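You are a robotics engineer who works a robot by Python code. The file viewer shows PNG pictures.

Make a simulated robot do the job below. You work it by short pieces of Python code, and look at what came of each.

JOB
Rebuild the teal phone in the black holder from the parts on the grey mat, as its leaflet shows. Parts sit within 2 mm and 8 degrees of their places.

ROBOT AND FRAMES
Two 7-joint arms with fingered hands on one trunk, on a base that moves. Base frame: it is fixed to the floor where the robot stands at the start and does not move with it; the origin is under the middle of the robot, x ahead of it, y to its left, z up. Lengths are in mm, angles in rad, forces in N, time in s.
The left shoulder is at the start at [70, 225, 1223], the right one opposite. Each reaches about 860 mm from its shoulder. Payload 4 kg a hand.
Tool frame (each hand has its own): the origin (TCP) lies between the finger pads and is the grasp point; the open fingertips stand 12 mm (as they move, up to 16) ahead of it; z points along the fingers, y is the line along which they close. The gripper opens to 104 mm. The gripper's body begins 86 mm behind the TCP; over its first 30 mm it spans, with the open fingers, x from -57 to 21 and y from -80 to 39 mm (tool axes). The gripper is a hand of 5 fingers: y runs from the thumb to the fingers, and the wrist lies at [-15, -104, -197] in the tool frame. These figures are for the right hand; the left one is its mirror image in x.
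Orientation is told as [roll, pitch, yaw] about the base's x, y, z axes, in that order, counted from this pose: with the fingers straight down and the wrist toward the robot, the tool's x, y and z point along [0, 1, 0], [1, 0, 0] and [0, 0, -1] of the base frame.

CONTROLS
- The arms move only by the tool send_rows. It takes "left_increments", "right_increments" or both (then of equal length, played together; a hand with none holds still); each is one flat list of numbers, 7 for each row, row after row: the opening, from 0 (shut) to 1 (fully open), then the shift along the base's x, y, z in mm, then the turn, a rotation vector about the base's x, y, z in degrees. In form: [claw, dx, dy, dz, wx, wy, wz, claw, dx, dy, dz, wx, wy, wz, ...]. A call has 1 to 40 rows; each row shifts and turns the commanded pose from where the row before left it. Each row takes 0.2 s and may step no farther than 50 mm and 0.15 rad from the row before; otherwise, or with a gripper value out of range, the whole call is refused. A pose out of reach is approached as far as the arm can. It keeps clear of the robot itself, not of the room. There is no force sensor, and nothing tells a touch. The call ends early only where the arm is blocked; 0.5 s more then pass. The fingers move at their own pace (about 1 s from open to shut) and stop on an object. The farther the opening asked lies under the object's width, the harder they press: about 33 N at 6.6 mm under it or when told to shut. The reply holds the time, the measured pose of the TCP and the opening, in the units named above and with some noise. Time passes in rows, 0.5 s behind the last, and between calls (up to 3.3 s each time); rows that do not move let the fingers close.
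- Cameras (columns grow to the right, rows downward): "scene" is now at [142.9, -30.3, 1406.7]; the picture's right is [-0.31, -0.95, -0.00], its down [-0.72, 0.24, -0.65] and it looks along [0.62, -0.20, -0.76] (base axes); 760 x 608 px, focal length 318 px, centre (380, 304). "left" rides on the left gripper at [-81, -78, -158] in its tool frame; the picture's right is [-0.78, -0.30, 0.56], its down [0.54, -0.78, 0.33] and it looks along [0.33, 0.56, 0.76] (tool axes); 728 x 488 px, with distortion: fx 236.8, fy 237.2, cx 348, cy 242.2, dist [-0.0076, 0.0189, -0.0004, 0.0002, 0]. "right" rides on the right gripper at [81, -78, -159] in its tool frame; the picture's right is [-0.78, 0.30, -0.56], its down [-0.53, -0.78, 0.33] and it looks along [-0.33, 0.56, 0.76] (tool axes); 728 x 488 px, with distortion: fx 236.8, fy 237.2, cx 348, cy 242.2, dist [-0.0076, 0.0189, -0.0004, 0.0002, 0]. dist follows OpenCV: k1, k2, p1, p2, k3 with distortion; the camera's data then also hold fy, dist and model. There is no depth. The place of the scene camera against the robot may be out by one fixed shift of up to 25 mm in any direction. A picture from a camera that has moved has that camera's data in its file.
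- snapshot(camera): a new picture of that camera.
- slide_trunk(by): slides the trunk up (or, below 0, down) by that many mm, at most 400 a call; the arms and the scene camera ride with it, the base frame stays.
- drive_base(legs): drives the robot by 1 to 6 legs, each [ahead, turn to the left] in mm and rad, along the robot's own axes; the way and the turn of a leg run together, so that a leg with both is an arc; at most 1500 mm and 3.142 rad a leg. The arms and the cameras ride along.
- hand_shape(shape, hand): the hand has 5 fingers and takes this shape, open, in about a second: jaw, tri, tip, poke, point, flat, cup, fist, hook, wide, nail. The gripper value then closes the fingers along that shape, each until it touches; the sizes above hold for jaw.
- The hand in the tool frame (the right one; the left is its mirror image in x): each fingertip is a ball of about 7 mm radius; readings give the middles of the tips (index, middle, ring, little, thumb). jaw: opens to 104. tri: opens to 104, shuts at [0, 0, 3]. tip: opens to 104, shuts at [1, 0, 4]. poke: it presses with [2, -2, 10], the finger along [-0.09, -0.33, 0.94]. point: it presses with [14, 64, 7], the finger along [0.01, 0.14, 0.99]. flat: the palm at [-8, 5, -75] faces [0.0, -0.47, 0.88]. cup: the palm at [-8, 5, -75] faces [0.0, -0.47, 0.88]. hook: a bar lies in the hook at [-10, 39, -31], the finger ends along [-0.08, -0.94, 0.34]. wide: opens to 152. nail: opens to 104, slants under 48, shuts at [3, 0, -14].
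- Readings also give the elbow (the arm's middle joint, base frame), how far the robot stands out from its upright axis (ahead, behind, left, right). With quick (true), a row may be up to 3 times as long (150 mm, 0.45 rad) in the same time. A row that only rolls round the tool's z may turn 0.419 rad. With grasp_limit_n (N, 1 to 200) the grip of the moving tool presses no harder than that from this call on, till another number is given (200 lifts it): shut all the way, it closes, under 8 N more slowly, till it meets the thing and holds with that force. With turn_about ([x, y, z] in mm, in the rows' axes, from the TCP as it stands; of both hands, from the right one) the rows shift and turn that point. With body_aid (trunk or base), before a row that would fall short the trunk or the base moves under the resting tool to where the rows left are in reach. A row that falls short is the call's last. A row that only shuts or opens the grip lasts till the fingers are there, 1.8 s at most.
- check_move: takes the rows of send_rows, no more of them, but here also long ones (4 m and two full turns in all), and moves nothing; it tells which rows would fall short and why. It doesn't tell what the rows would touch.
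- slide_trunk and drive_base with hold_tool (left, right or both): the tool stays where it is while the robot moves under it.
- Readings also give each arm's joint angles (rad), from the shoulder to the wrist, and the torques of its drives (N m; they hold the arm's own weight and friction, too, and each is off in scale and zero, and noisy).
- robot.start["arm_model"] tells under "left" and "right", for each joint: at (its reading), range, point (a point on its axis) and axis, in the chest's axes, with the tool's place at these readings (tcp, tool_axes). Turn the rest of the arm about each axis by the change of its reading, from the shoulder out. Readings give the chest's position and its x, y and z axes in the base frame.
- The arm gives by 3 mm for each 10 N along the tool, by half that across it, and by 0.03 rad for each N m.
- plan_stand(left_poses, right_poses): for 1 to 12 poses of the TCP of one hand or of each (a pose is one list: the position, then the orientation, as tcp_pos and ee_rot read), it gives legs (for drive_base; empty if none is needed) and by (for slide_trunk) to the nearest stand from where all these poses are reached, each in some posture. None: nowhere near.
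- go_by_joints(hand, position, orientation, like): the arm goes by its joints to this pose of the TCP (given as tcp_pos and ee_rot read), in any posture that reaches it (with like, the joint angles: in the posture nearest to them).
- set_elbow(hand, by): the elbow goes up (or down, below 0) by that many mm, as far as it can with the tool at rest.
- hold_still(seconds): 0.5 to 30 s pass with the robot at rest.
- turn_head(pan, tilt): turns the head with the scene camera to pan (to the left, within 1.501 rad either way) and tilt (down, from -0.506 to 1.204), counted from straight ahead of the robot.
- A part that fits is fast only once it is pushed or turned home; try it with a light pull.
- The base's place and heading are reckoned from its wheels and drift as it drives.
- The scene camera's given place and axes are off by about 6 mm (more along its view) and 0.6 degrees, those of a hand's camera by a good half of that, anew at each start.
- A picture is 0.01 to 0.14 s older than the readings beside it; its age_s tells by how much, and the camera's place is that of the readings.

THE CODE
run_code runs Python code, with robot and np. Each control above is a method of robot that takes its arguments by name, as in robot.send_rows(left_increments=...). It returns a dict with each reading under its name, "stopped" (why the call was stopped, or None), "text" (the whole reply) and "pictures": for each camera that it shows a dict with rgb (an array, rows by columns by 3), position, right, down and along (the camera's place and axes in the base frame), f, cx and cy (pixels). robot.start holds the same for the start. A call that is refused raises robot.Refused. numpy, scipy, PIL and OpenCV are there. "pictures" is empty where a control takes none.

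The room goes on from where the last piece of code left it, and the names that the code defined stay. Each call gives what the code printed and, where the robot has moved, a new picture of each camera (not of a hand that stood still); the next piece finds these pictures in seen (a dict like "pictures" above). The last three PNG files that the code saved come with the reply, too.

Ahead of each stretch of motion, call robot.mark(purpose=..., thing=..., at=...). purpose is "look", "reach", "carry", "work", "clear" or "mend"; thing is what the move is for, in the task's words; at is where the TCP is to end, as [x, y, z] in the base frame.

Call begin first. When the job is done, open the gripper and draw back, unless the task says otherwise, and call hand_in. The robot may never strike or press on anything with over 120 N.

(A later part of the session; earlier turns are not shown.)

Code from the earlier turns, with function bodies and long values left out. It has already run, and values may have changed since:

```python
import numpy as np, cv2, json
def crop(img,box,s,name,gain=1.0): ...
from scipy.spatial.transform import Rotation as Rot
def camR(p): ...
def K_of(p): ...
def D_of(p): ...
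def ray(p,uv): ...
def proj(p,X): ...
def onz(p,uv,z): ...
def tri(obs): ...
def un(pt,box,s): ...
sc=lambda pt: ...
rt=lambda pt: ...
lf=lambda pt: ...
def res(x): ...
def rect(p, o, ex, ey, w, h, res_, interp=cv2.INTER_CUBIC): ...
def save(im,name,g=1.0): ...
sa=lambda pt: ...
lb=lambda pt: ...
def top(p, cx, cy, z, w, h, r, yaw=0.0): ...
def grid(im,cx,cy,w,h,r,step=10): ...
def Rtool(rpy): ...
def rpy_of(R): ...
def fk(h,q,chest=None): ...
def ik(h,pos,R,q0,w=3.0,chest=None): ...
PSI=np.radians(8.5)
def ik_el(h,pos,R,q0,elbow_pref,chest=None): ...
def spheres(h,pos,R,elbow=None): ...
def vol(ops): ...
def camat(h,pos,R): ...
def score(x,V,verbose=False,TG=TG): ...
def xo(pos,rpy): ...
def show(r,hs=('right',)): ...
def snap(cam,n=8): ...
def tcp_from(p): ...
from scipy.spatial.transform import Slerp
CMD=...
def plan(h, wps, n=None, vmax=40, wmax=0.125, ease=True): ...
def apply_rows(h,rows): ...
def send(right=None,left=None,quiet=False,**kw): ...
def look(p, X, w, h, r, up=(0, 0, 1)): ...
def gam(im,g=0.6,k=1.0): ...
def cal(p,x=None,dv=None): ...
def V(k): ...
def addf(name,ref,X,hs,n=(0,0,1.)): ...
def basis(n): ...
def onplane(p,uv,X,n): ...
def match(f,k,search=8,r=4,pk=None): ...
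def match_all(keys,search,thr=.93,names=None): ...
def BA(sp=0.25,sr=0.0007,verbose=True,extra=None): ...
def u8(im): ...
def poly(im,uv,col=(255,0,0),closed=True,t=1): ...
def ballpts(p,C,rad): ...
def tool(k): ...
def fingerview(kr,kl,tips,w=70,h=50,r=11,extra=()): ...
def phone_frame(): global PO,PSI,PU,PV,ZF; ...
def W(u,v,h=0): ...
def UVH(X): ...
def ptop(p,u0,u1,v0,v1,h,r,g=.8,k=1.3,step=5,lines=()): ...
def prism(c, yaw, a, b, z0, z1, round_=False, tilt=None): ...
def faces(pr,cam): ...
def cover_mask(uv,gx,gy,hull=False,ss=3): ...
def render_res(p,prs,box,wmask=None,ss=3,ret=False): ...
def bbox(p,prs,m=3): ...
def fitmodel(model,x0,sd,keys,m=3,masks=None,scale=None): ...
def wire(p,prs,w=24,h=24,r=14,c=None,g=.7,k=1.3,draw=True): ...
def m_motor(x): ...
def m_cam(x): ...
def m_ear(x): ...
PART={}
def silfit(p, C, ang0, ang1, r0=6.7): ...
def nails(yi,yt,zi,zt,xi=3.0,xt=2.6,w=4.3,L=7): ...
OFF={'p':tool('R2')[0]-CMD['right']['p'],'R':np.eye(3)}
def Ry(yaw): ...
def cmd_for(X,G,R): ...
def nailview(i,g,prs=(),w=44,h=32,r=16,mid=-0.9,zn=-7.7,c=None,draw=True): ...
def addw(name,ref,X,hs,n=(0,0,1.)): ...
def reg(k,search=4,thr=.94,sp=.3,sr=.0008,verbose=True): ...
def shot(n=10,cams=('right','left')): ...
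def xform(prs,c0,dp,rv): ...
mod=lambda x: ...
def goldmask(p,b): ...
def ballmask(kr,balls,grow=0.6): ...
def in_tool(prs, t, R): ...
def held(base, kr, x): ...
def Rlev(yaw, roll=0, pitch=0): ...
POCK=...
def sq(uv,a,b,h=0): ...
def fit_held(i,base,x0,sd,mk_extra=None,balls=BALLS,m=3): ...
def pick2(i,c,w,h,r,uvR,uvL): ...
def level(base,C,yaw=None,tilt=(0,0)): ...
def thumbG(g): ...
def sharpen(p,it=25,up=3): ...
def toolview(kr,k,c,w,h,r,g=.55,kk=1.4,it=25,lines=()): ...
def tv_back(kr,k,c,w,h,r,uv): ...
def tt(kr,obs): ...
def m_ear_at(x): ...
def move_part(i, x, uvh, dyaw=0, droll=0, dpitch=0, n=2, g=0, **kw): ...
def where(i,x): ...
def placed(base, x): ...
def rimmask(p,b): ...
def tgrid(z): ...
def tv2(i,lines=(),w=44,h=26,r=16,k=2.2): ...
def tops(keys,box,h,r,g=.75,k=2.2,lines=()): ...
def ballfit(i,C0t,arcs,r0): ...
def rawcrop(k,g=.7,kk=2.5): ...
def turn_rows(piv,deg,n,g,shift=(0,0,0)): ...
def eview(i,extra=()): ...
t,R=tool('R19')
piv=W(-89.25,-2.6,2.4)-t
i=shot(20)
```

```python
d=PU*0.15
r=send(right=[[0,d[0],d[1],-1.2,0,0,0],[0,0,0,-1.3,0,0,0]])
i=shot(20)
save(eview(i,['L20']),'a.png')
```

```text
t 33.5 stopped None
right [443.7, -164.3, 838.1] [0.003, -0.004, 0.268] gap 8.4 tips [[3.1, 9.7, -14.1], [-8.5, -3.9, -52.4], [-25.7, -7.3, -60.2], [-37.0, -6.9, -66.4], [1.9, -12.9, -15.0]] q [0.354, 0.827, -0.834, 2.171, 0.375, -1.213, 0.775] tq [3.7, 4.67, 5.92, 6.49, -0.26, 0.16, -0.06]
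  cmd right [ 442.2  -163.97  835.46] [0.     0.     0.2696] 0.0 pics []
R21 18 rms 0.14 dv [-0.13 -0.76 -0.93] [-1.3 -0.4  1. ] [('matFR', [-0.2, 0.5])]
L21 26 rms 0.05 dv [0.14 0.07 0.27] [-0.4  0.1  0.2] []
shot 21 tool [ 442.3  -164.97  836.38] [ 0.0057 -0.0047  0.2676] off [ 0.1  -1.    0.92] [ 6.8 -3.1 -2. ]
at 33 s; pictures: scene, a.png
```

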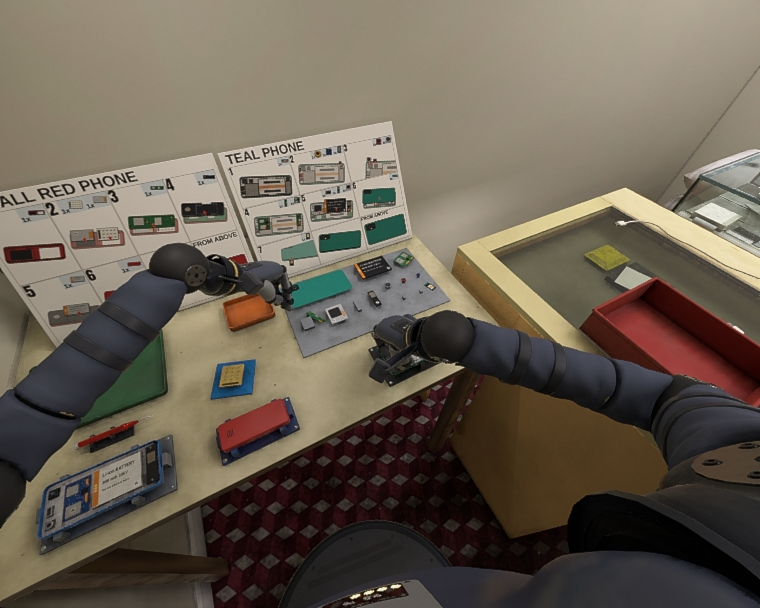

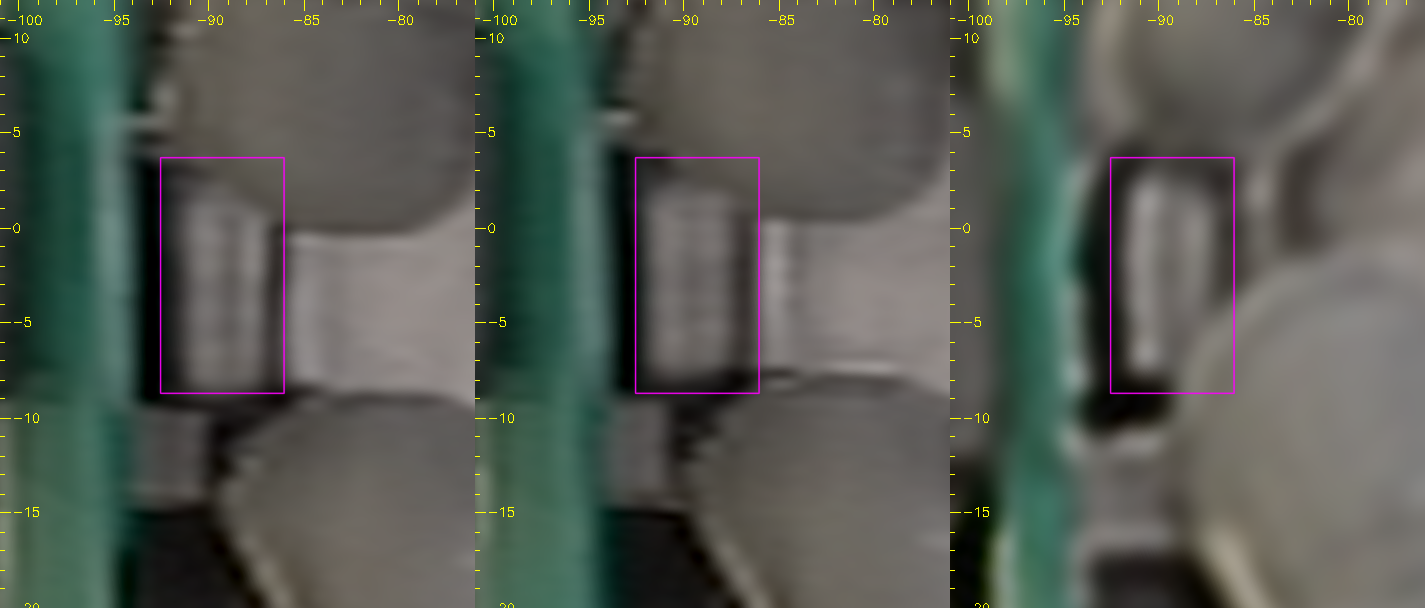

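```python
robot.mark(purpose='work',thing='press the earpiece home',at=[442,-164,833])
r=send(right=[[0,-.15,0,-1.2,0,0,0],[0,-.15,0,-1.3,0,0,0]])
i=shot(20)
save(eview(i,['L21']),'a.png')
```

```text
t 33.9 stopped None
right [443.6, -164.2, 837.9] [0.003, -0.007, 0.268] gap 8.6 tips [[3.1, 9.7, -14.1], [-8.5, -3.9, -52.4], [-25.7, -7.3, -60.2], [-37.0, -6.9, -66.4], [2.4, -12.4, -16.3]] q [0.353, 0.827, -0.834, 2.171, 0.374, -1.211, 0.775] tq [3.07, 4.11, 4.35, 5.33, -0.07, 0.12, 0.04]
  cmd right [ 441.9  -163.97  832.96] [0.     0.     0.2696] 0.0 pics []
R22 19 rms 0.13 dv [-0.22 -0.69 -0.88] [-1.5 -0.2  1. ] []
L22 26 rms 0.05 dv [0.19 0.14 0.27] [-0.4  0.   0.2] []
shot 22 tool [ 442.11 -164.8   836.26] [ 0.0056 -0.0062  0.2673] off [ 0.21 -0.83  3.29] [ 7.  -4.5 -2.3]
at 34 s; pictures: scene, a.png
```

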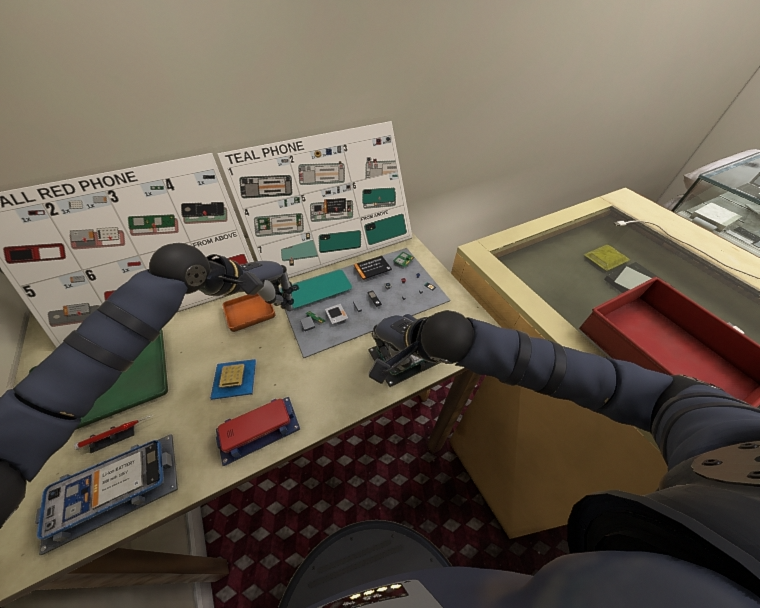

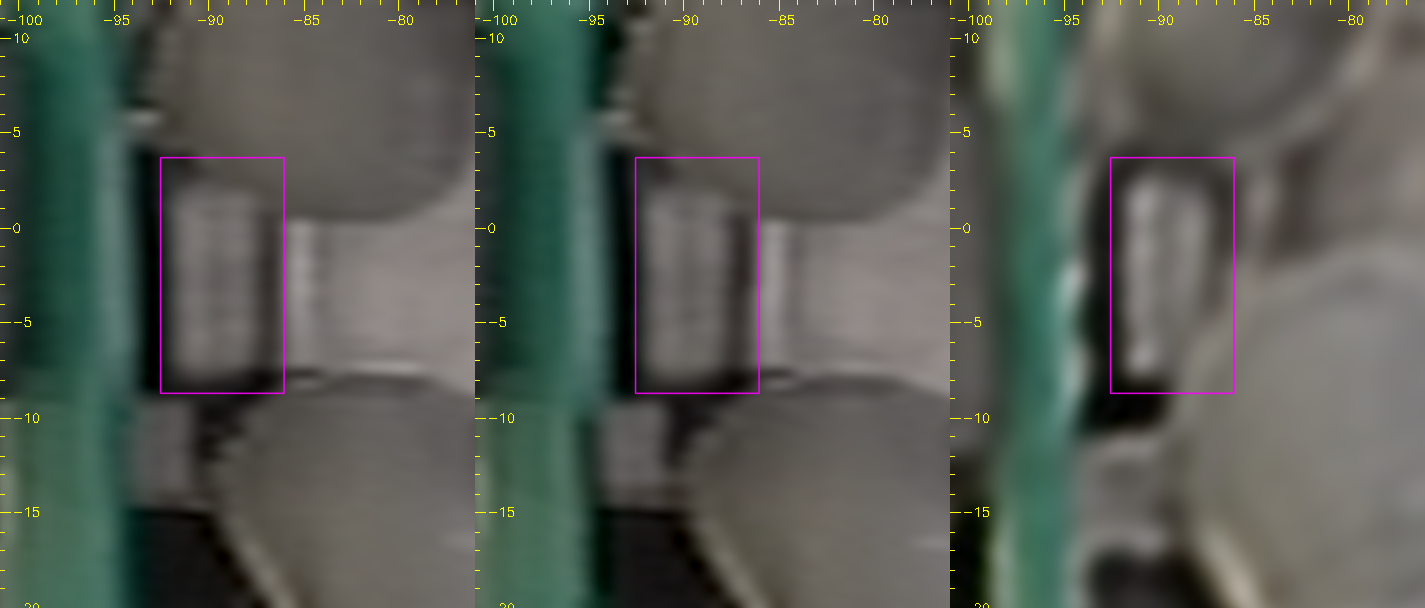

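```python
r=send(right=[[0,0,0,3.0,0,0,0],[.11,0,0,0,0,0,0]])
OFF['p']=np.array([-.3,-.8,-.7])
def press_rows(uv,htop,g=.11,yaw=None,pitch=-.06,over=5.5,gx=3.0,up=3.5):
    Rq=Rlev(PSI if yaw is None else yaw,0,pitch); G=np.array([gx,-10.8-(g-.11)*54,-5.3])
    pt=cmd_for(W(*uv,htop),G,Rq); a=CMD['right']['p']; z=max(pt[2]+up,a[2]+up*.7)
    rows=plan('right',[(np.r_[a[:2]*.92+pt[:2]*.08,z],None,g),(np.r_[pt[:2],z],Rq,g)],n=3); rows[:,0]=g
    n=3; dz=(pt[2]-over-z)/n
    return np.vstack([rows]+[[g,0,0,dz,0,0,0]]*n),pt
j=shot(8,('left',))
rows,pt=press_rows(POCK['ear'],3.4,yaw=PSI+.05,gx=3.3); print(rows.round(1))
save(tops(['L22','L%d'%j],(-101,-76,-20,12),3.7,14,lines=[(sq(POCK['ear'],6.5,12.4,3.7),(255,0,255))]),'a.png')
```

```text
t 34.7 stopped None
right [442.1, -163.9, 836.8] [0.003, -0.005, 0.268] gap 10.9 tips [[3.7, 11.0, -14.8], [-8.5, -3.9, -52.4], [-25.7, -7.3, -60.2], [-37.0, -6.9, -66.4], [2.4, -12.4, -16.3]] q [0.353, 0.827, -0.834, 2.173, 0.374, -1.215, 0.777] tq [3.65, 4.18, 5.75, 6.88, -0.21, 0.18, 0.02]
  cmd right [ 441.9  -163.97  835.96] [0.     0.     0.2696] 0.11 pics []
L23 26 rms 0.06 dv [0.13 0.12 0.26] [-0.3 -0.   0.2] []
[[ 0.1  0.8  0.4  7.9  0.   0.   0. ]
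 [ 0.1  4.4  2.1  0.   0.5 -2.  -1.9]
 [ 0.1  5.3  2.5  0.   0.3 -1.3 -1.3]
 [ 0.1  0.   0.  -3.   0.   0.   0. ]
 [ 0.1  0.   0.  -3.   0.   0.   0. ]
 [ 0.1  0.   0.  -3.   0.   0.   0. ]]
at 35 s; pictures: scene, a.png
```

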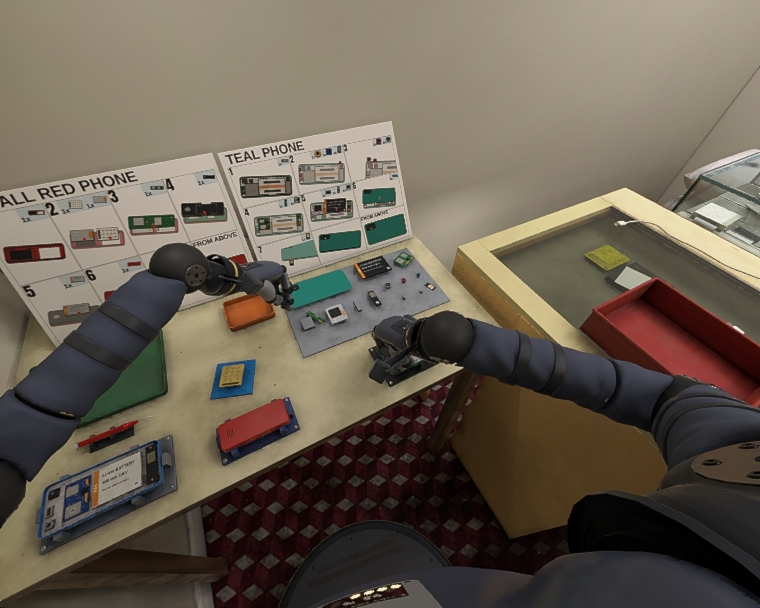

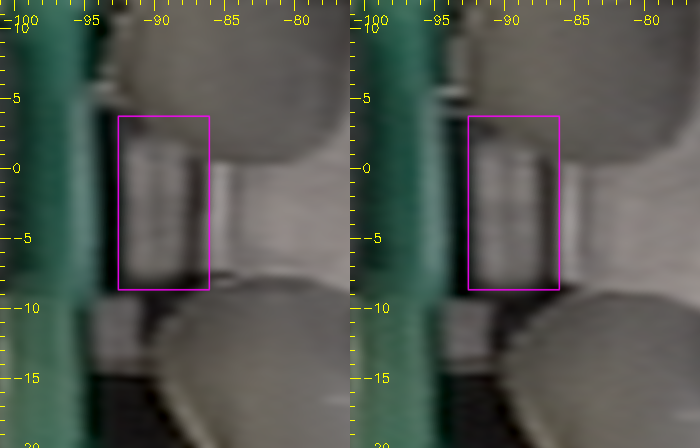

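```python
rows,pt=press_rows(POCK['ear'],3.4,g=.145,yaw=PSI+.05,gx=3.3)
rows=np.vstack([[.145,0,0,.8,0,0,0],rows]); rows[1,3]-=.8
r=send(right=rows)
i=shot(10)
save(tops(['L%d'%i,'R%d'%i],(-101,-70,-20,25),3.7,14,lines=[(sq(POCK['ear'],6.5,12.4,3.7),(255,0,255))]),'a.png')
```

```text
t 36.5 stopped None
right [454.8, -159.0, 838.5] [0.003, -0.064, 0.217] gap 15.6 tips [[3.7, 15.0, -14.1], [-9.1, -3.1, -47.3], [-24.5, -6.8, -55.5], [-35.9, -8.8, -61.9], [1.7, -15.1, -16.3]] q [0.346, 0.799, -0.841, 2.162, 0.281, -1.206, 0.841] tq [3.42, 3.88, 5.17, 5.56, -0.3, 0.27, -0.04]
  cmd right [ 454.18 -158.64  834.93] [-0.     -0.06    0.2149] 0.145 pics []
R24 13 rms 0.09 dv [-0.76 -0.77 -0.28] [ 0.  -0.3 -0.8] []
L24 26 rms 0.06 dv [-0.22  0.06 -0.51] [-0.8  0.7 -0.6] []
shot 24 tool [ 453.06 -159.81  837.92] [ 0.0056 -0.0632  0.2157] off [-1.12 -1.16  2.98] [ 6.2 -1.9  1.1]
at 37 s; pictures: scene, right, a.png
```

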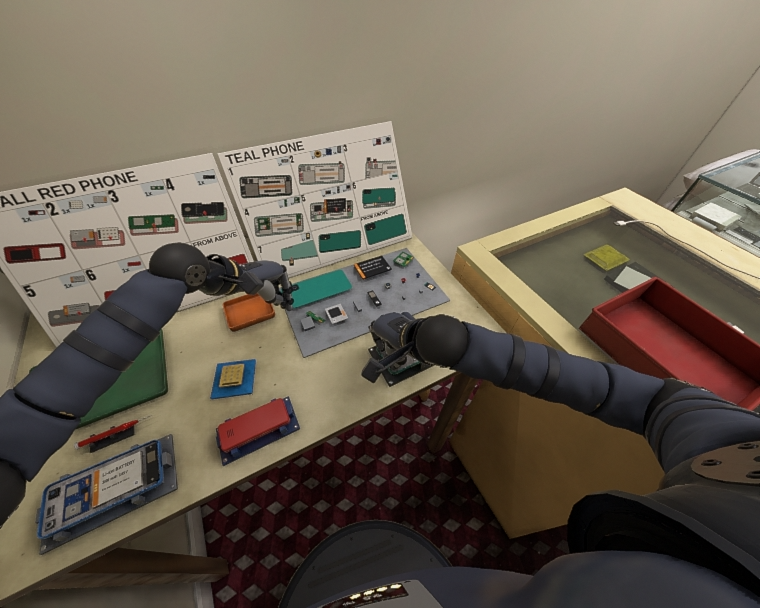

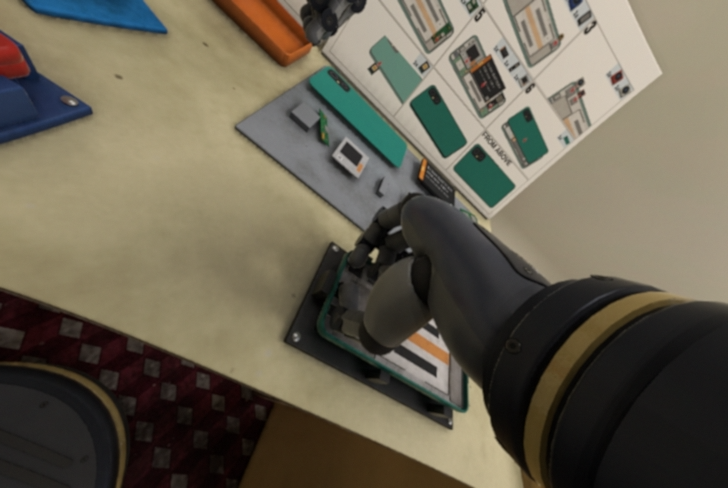

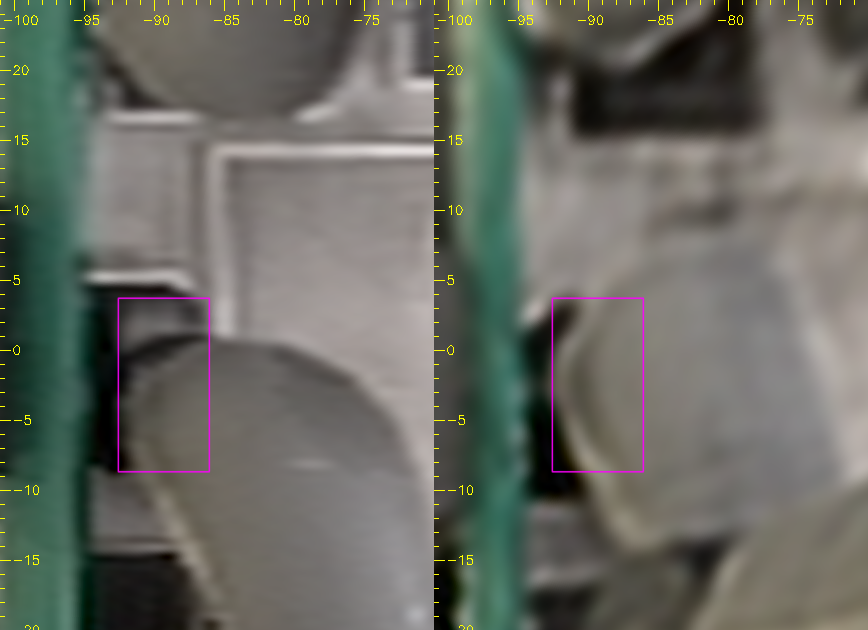

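```python
OFF['p']=np.array([0,0.3,-1.4]); GN=np.array([2.8,0.2,-5.4])
def reach_rows(pg,Rg,g,zmid=858,up=14,vmax=36,g0=None):
    a=CMD['right']['p']; R1=CMD['right']['R']; Rm=Slerp([0,1],Rot.from_matrix([R1,Rg]))(.5).as_matrix()
    return plan('right',[(a+[0,0,up],None,g0),((a+pg)/2*[1,1,0]+[0,0,zmid],Rm,g),(pg+[0,0,14],Rg,g),(pg,None,g)],vmax=vmax)
Rg=Ry(PSI-np.radians(3)); pg=cmd_for([*PART['blue'][:2],830.9],GN,Rg)
robot.mark(purpose='reach',thing='front camera (blue)',at=[float(v) for v in pg.round()])
r=send(right=reach_rows(pg,Rg,.095,up=16))
i=shot(14); t,R=tool('R%d'%i); print('blue bottom in tool',(R.T@(np.r_[PART['blue'][:2],830.0]-t)).round(2))
save(nailview(i,14.3,m_cam(PART['blue'])[1:],mid=.2,zn=-5.4,w=36,h=24,r=20),'a.png')
save(tops(['L21','L%d'%i],(-101,-76,-14,10),2.6,19,k=1.6,lines=[(sq(POCK['ear'],6.5,12.4,2.6),(255,0,255))]),'b.png')
```

```text
t 40.0 stopped None
right [653.5, -318.4, 826.4] [-0.002, 0.003, 0.113] gap 11.4 tips [[2.9, 13.3, -14.0], [-9.1, -4.6, -46.3], [-24.9, -7.0, -54.8], [-36.6, -7.9, -61.2], [2.1, -13.2, -14.8]] q [0.733, 0.716, -0.766, 1.299, 0.787, -0.934, 0.276] tq [8.93, 5.91, 8.66, 7.1, -0.25, 0.52, 0.06]
  cmd right [ 653.81 -317.67  826.9 ] [0.     0.     0.1125] 0.095 pics []
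R25 7 rms 0.12 dv [-0.44  0.14 -0.43] [ 0.2 -0.8 -0.3] []
L25 29 rms 0.09 dv [ 0.82  0.1  -0.15] [-0.8  1.2 -0.9] []
shot 25 tool [ 653.52 -317.92  825.89] [0.0009 0.0026 0.1123] off [-0.29 -0.25 -1.01] [ 0.6  2.7 -0.3]
blue bottom in tool [ 3.32  0.54 -4.11]
at 40 s; pictures: scene, right, a.png, b.png
```

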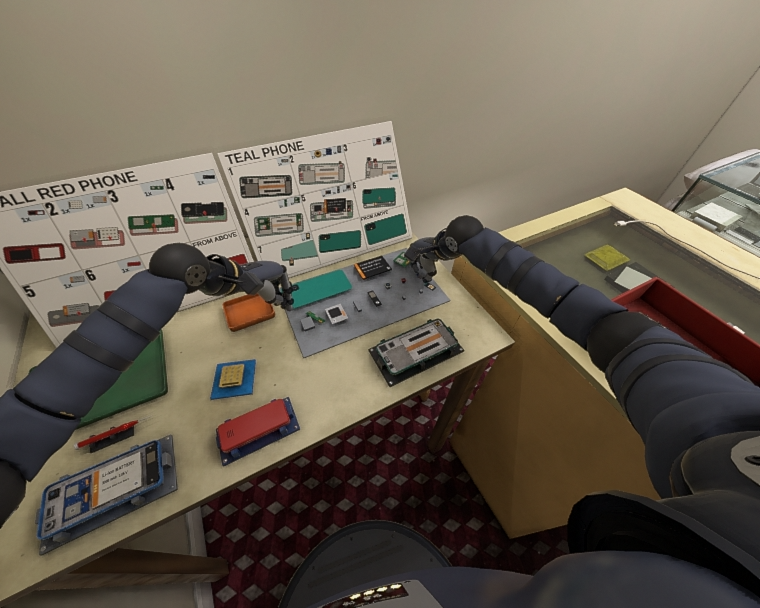

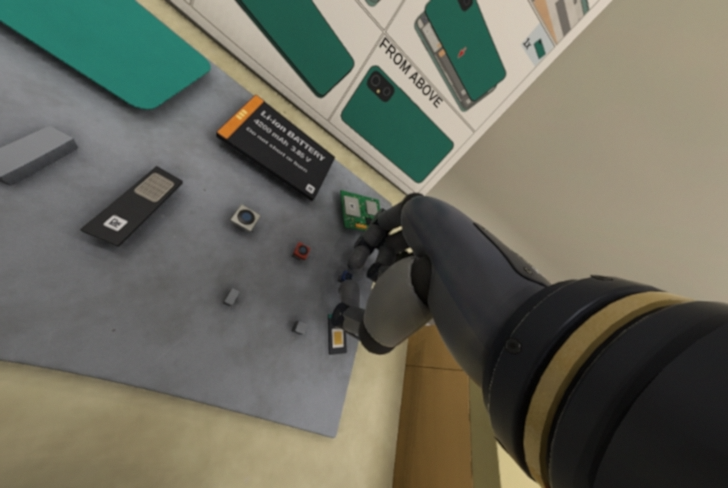

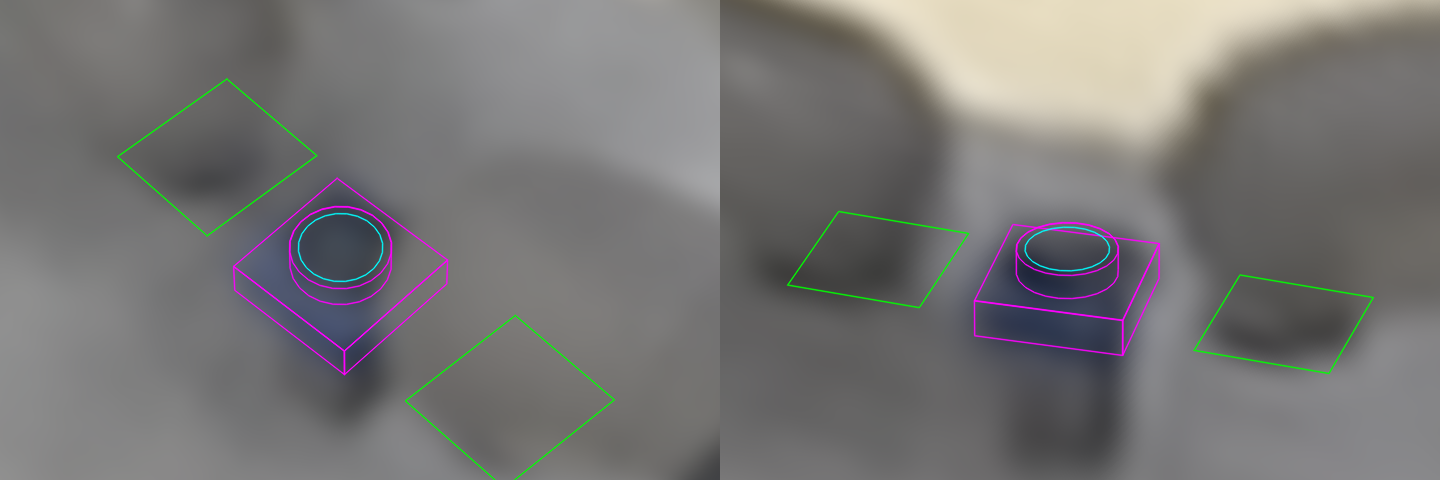

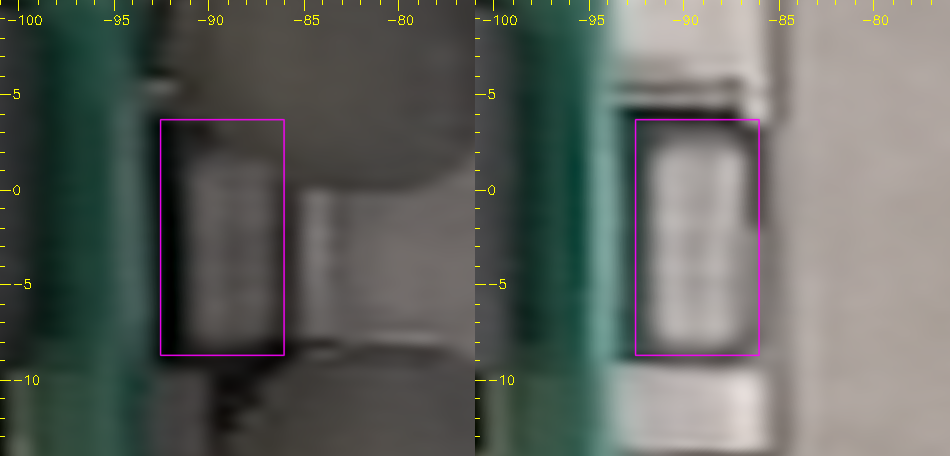

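```python
r=send(right=[[.062,0,0.2,-.6,0,0,0],[.062,0,0,0,0,0,0],[.062,0,0,0,0,0,0]],grasp_limit_n=3)
r=send(right=[[.024,0,0,0,0,0,0]],grasp_limit_n=3)
i=shot(14)
save(np.vstack([nailview(i,None,m_cam(PART['blue'])[1:],w=36,h=20,r=20),nailview(i,None,(),w=36,h=20,r=20)]),'a.png')
```

```text
t 41.2 stopped None
right [653.4, -318.1, 826.6] [-0.002, 0.003, 0.113] gap 7.2 tips [[4.0, 11.4, -14.2], [-9.1, -4.6, -46.3], [-24.9, -6.7, -56.5], [-36.1, -7.9, -62.1], [1.7, -10.8, -15.1]] q [0.735, 0.712, -0.766, 1.295, 0.785, -0.934, 0.276] tq [8.57, 5.41, 8.27, 6.69, -0.15, 0.46, -0.01]
  cmd right [ 653.81 -317.47  826.3 ] [0.     0.     0.1125] 0.062 pics []
t 42.3 stopped None
right [653.4, -318.2, 826.6] [-0.002, 0.003, 0.113] gap 4.2 tips [[4.2, 8.7, -13.5], [-9.1, -3.7, -49.9], [-25.2, -6.9, -58.0], [-37.0, -7.2, -63.9], [2.1, -9.9, -15.0]] q [0.735, 0.712, -0.766, 1.295, 0.785, -0.934, 0.276] tq [9.27, 4.93, 8.23, 6.78, -0.14, 0.49, 0.04]
  cmd right [ 653.81 -317.47  826.3 ] [0.     0.     0.1125] 0.024 pics []
R26 7 rms 0.1 dv [-0.4   0.24 -0.49] [ 0.3 -0.1 -1. ] []
L26 29 rms 0.09 dv [ 0.85  0.1  -0.11] [-0.7  1.2 -1. ] []
shot 26 tool [ 653.86 -317.4   825.73] [1.000e-04 2.200e-03 1.114e-01] off [ 0.06  0.07 -0.57] [-0.1  2.2 -1.1]
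at 42 s; pictures: scene, right, a.png
```

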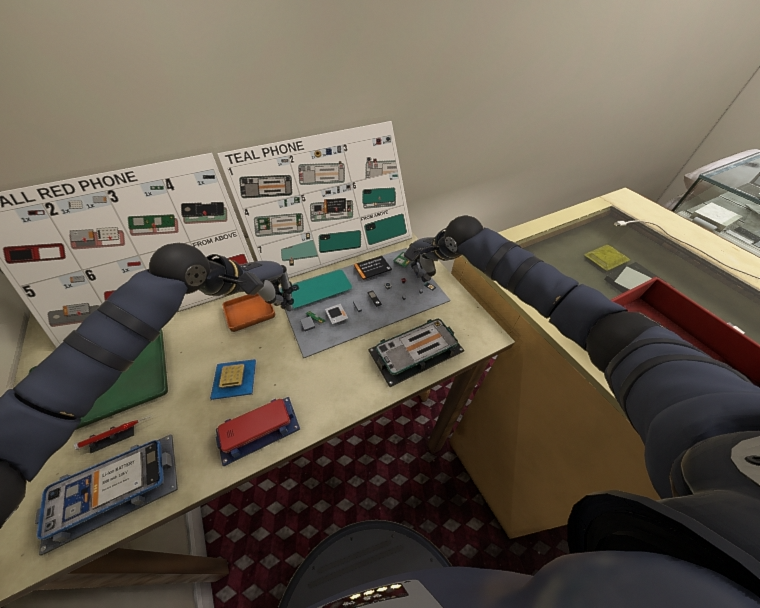

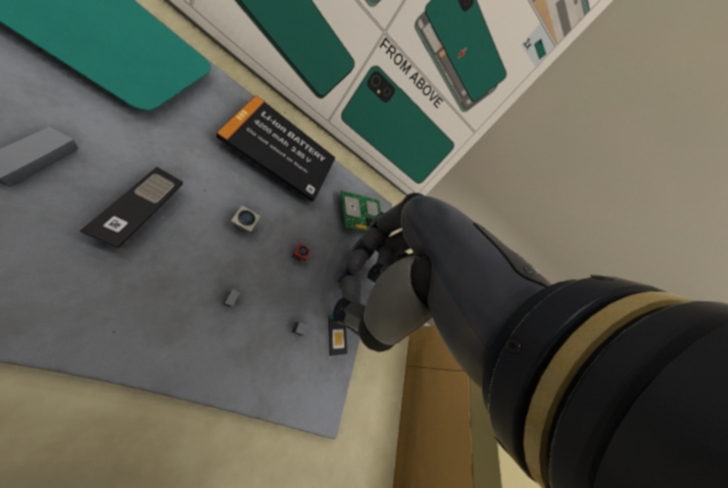

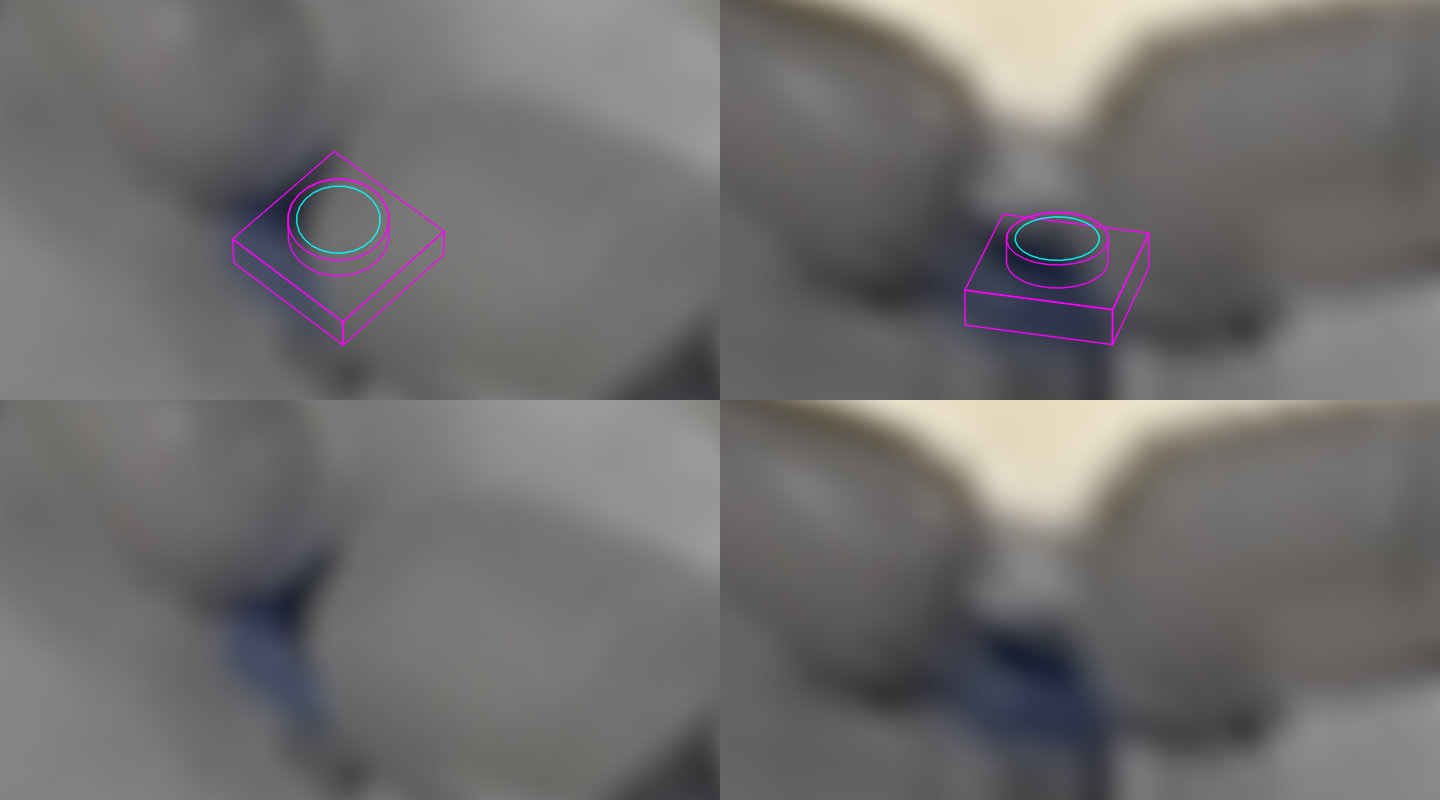

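```python
robot.mark(purpose='carry',thing='front camera (blue)',at=[424,-165,838])
g=.024
r=send(right=[[g,0,0,6,0,0,0],[g,0,0,8,0,0,0],[g,0,0,8,0,0,0]])
i=shot(14)
save(np.vstack([nailview(i,None,(),w=36,h=20,r=20)]),'a.png')
```

```text
t 43.4 stopped None
right [653.7, -318.0, 848.3] [-0.002, 0.001, 0.112] gap 4.2 tips [[3.6, 9.4, -12.4], [-9.2, -3.6, -53.1], [-24.6, -5.9, -61.4], [-37.3, -6.4, -65.9], [2.1, -9.9, -15.0]] q [0.752, 0.731, -0.756, 1.34, 0.796, -0.983, 0.288] tq [9.47, 4.85, 9.01, 6.26, -0.05, 0.42, -0.02]
  cmd right [ 653.81 -317.47  848.3 ] [0.     0.     0.1125] 0.024 pics []
R27 10 rms 0.13 dv [-1.24  0.59 -1.83] [ 0.7  1.  -0.6] []
L27 29 rms 0.08 dv [ 0.9   0.12 -0.06] [-0.8  1.2 -0.9] []
shot 27 tool [ 653.34 -317.24  846.94] [0.0002 0.0014 0.1113] off [-0.47  0.23 -1.36] [ 0.1  1.4 -1.2]
at 43 s; pictures: scene, right, a.png
```

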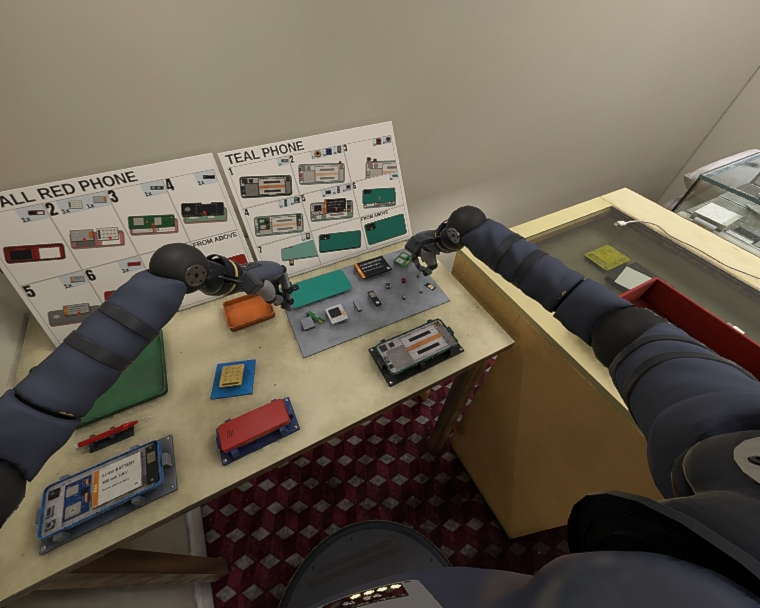

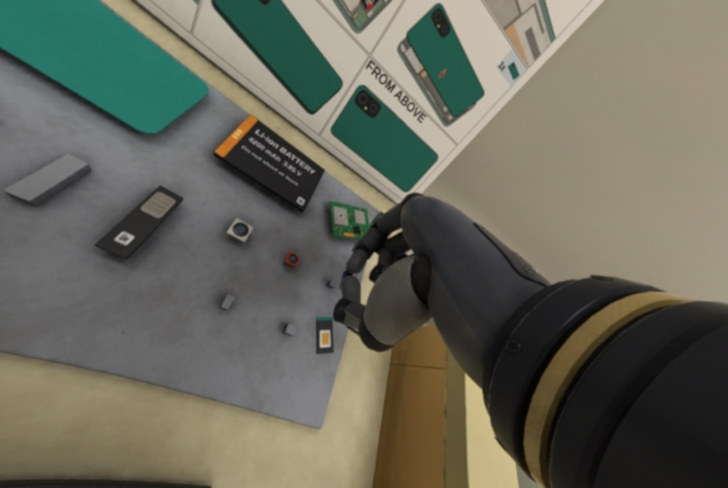

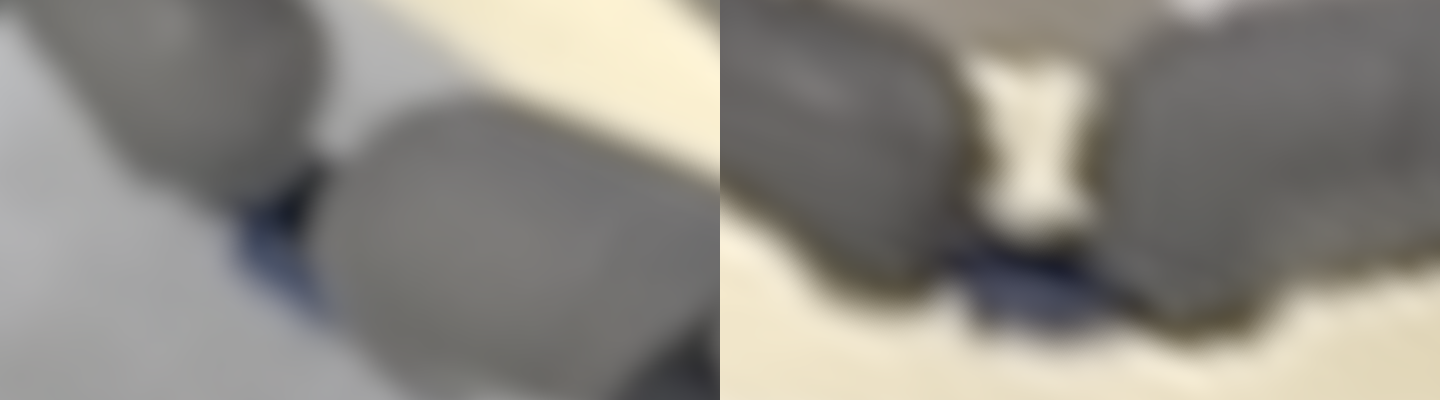

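```python
blue0=[prism((0,0),0,7.6,7.6,-1.5,1.5),prism((0,0),0,5.1,5.1,1.5,2.8,True),(prism((0,0),0,3.6,3.6,0,2.8,True)[1],)]
Gb=np.array([3.0,0.9,-5.3]); OFF['p']=np.array([-.4,-.7,-.8])
def carry_rows(pp,Rp,g,arc=12,vmax=36):
    a=CMD['right']['p']; Rm=Slerp([0,1],Rot.from_matrix([CMD['right']['R'],Rp]))(.55).as_matrix()
    return plan('right',[((a+pp)/2+[0,0,arc],Rm,g),(pp+[0,0,5],Rp,g),(pp,None,g)],vmax=vmax)
pp=cmd_for(W(*POCK['blue'],8.5),Gb,CMD['right']['R'])
r=send(right=carry_rows(pp,CMD['right']['R'],g))
i=shot(24)
BALLS=[(3.3,9.8,-12,6.2),(2.5,-9.2,-13.6,7.7),(1.5,-15,-15,7.7),(3.5,16,-13.5,6.2)]
x,C=fit_held(i,blue0,[*Gb,0,0,.08],[1.5,1.5,1.5,.15,.15,.3],balls=BALLS,m=2)
pk=[(np.array(sq(POCK['blue'],8.4,8.4,1.2)),)]
def both(i,prs,C,w=30,h=22,r=24,k=2.0):
    return np.vstack([np.hstack([wire(sharpen(V(c+str(i)),20 if c=='R' else 4),prs,w,h,r,C,.7,k,dr) for c in 'RL']) for dr in(True,False)])
save(both(i,held(blue0,'R%d'%i,x)+pk,C-[0,0,2]),'a.png')
```

```text
t 46.6 stopped None
right [424.0, -164.2, 845.4] [-0.002, 0.001, 0.113] gap 4.1 tips [[3.6, 9.4, -12.4], [-9.2, -3.6, -53.1], [-24.6, -5.9, -61.4], [-37.3, -6.4, -65.9], [2.1, -9.9, -15.0]] q [0.33, 0.806, -0.852, 2.253, 0.26, -1.37, 0.955] tq [4.23, 5.17, 6.61, 7.74, -0.51, 0.32, 0.03]
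  cmd right [ 423.73 -164.54  844.86] [0.     0.     0.1125] 0.024 pics []
R28 17 rms 0.09 dv [-0.78 -0.89 -0.43] [-0.5  0.2 -0.5] []
L28 27 rms 0.06 dv [ 0.77  0.18 -0.03] [-0.6  1.1 -1. ] []
shot 28 tool [ 423.15 -165.24  844.58] [0.0004 0.0021 0.1119] off [-0.58 -0.7  -0.29] [ 0.2  2.1 -0.6]
in tool [ 4.54  0.9  -7.15  0.08 -0.01  0.15] err 4.0 uvh [-90.46 -19.49  10.87] tilt deg (about v, about left, yaw) [ 4.5 -0.6  5.6]
at 47 s; pictures: scene, right, a.png
```

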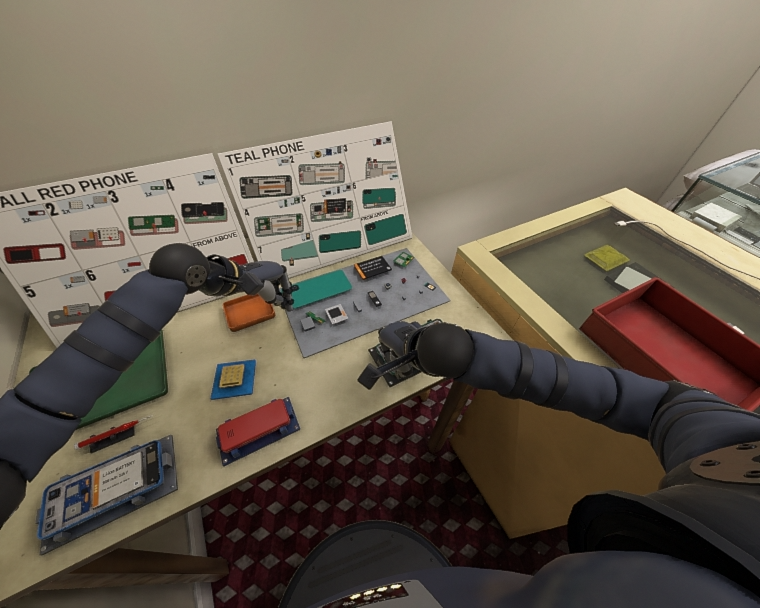

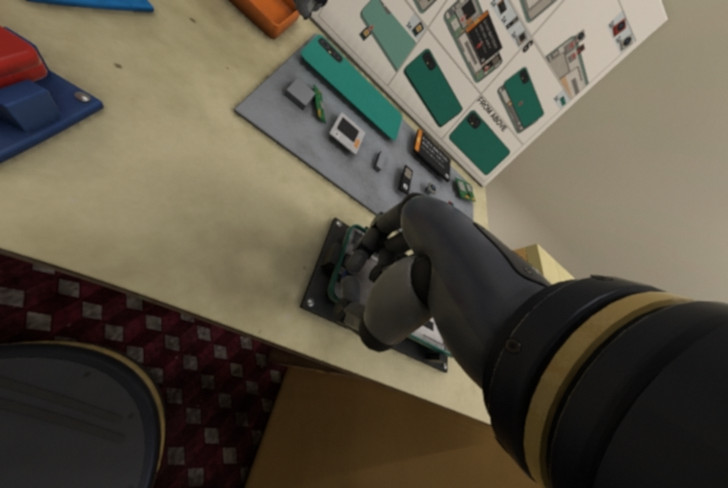

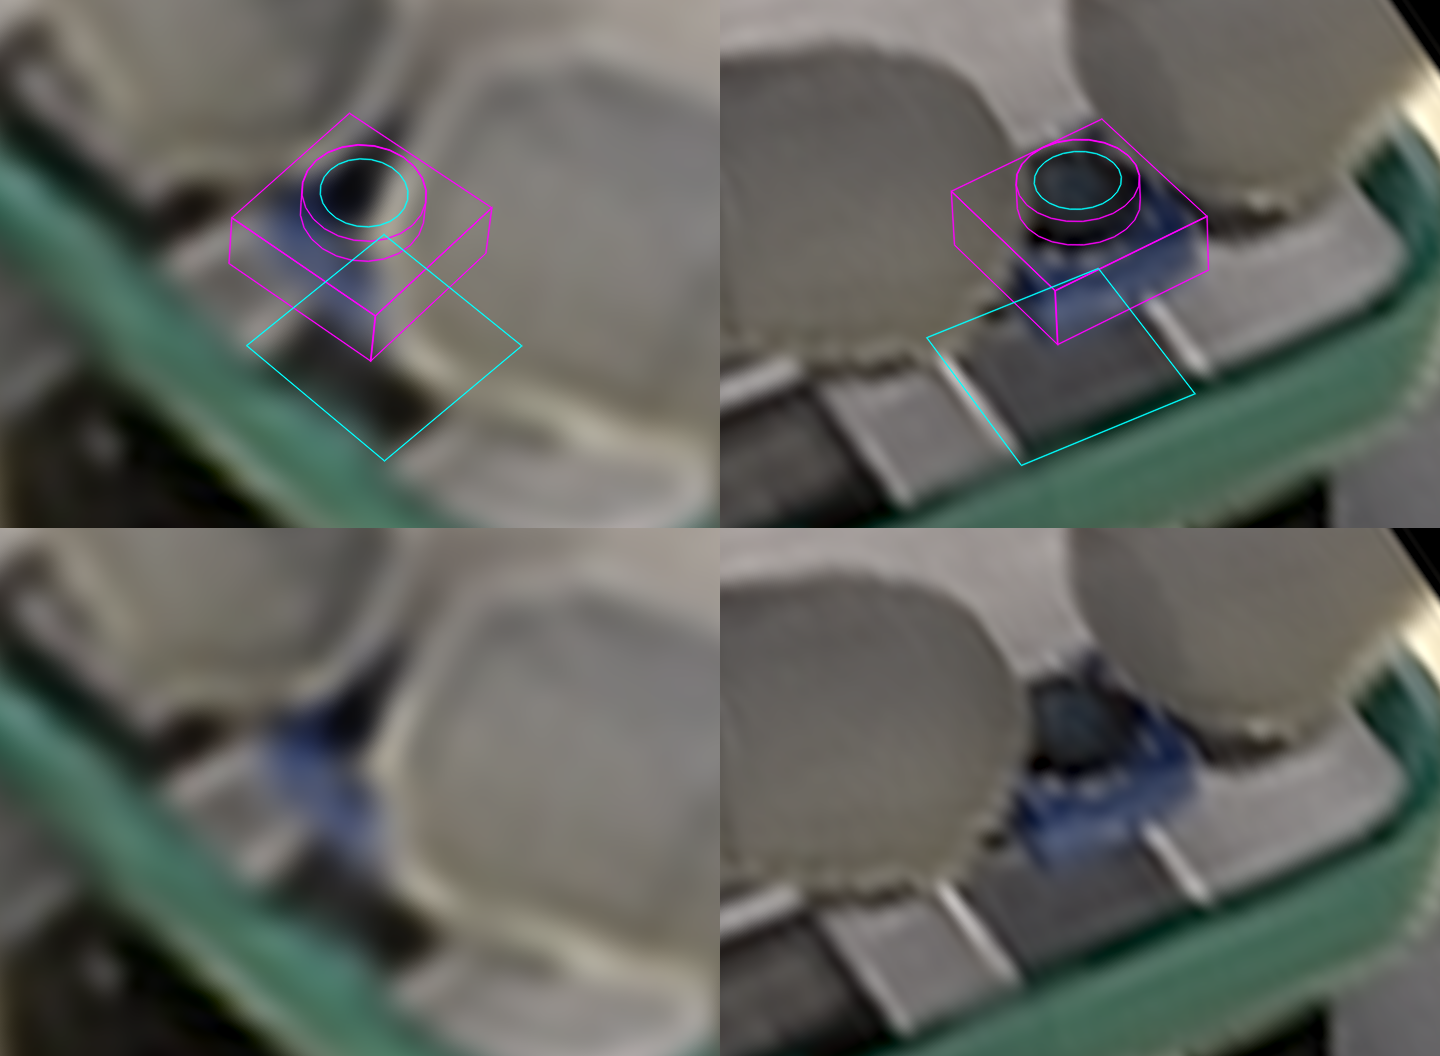

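```python
def bluemask(p,b):
    I=p['rgb'][b[1]:b[3],b[0]:b[2]]; g=(I[...,2]-I[...,0])>3
    return cv2.dilate(g.astype(np.uint8),np.ones((3,3),np.uint8)).astype(float)
x,C=fit_held(28,blue0,[3.1,.6,-5.4,0,0,.12],[1,1,.02,.03,.03,.3],bluemask,balls=BALLS,m=2)
save(np.vstack([both(28,held(blue0,'R28',x)+pk,C-[0,0,1],w=24,h=16,r=30),both(27,held(blue0,'R27',x),tool('R27')[0]+tool('R27')[1]@x[:3],w=24,h=14,r=30,k=1.3)[:420]]),'a.png')
```

```text
in tool [ 2.76  0.23 -5.4  -0.04 -0.    0.04] err 2.7 uvh [-88.72 -20.25   9.11] tilt deg (about v, about left, yaw) [-2.4  0.1 -0.5]
at 47 s; pictures: a.png
```

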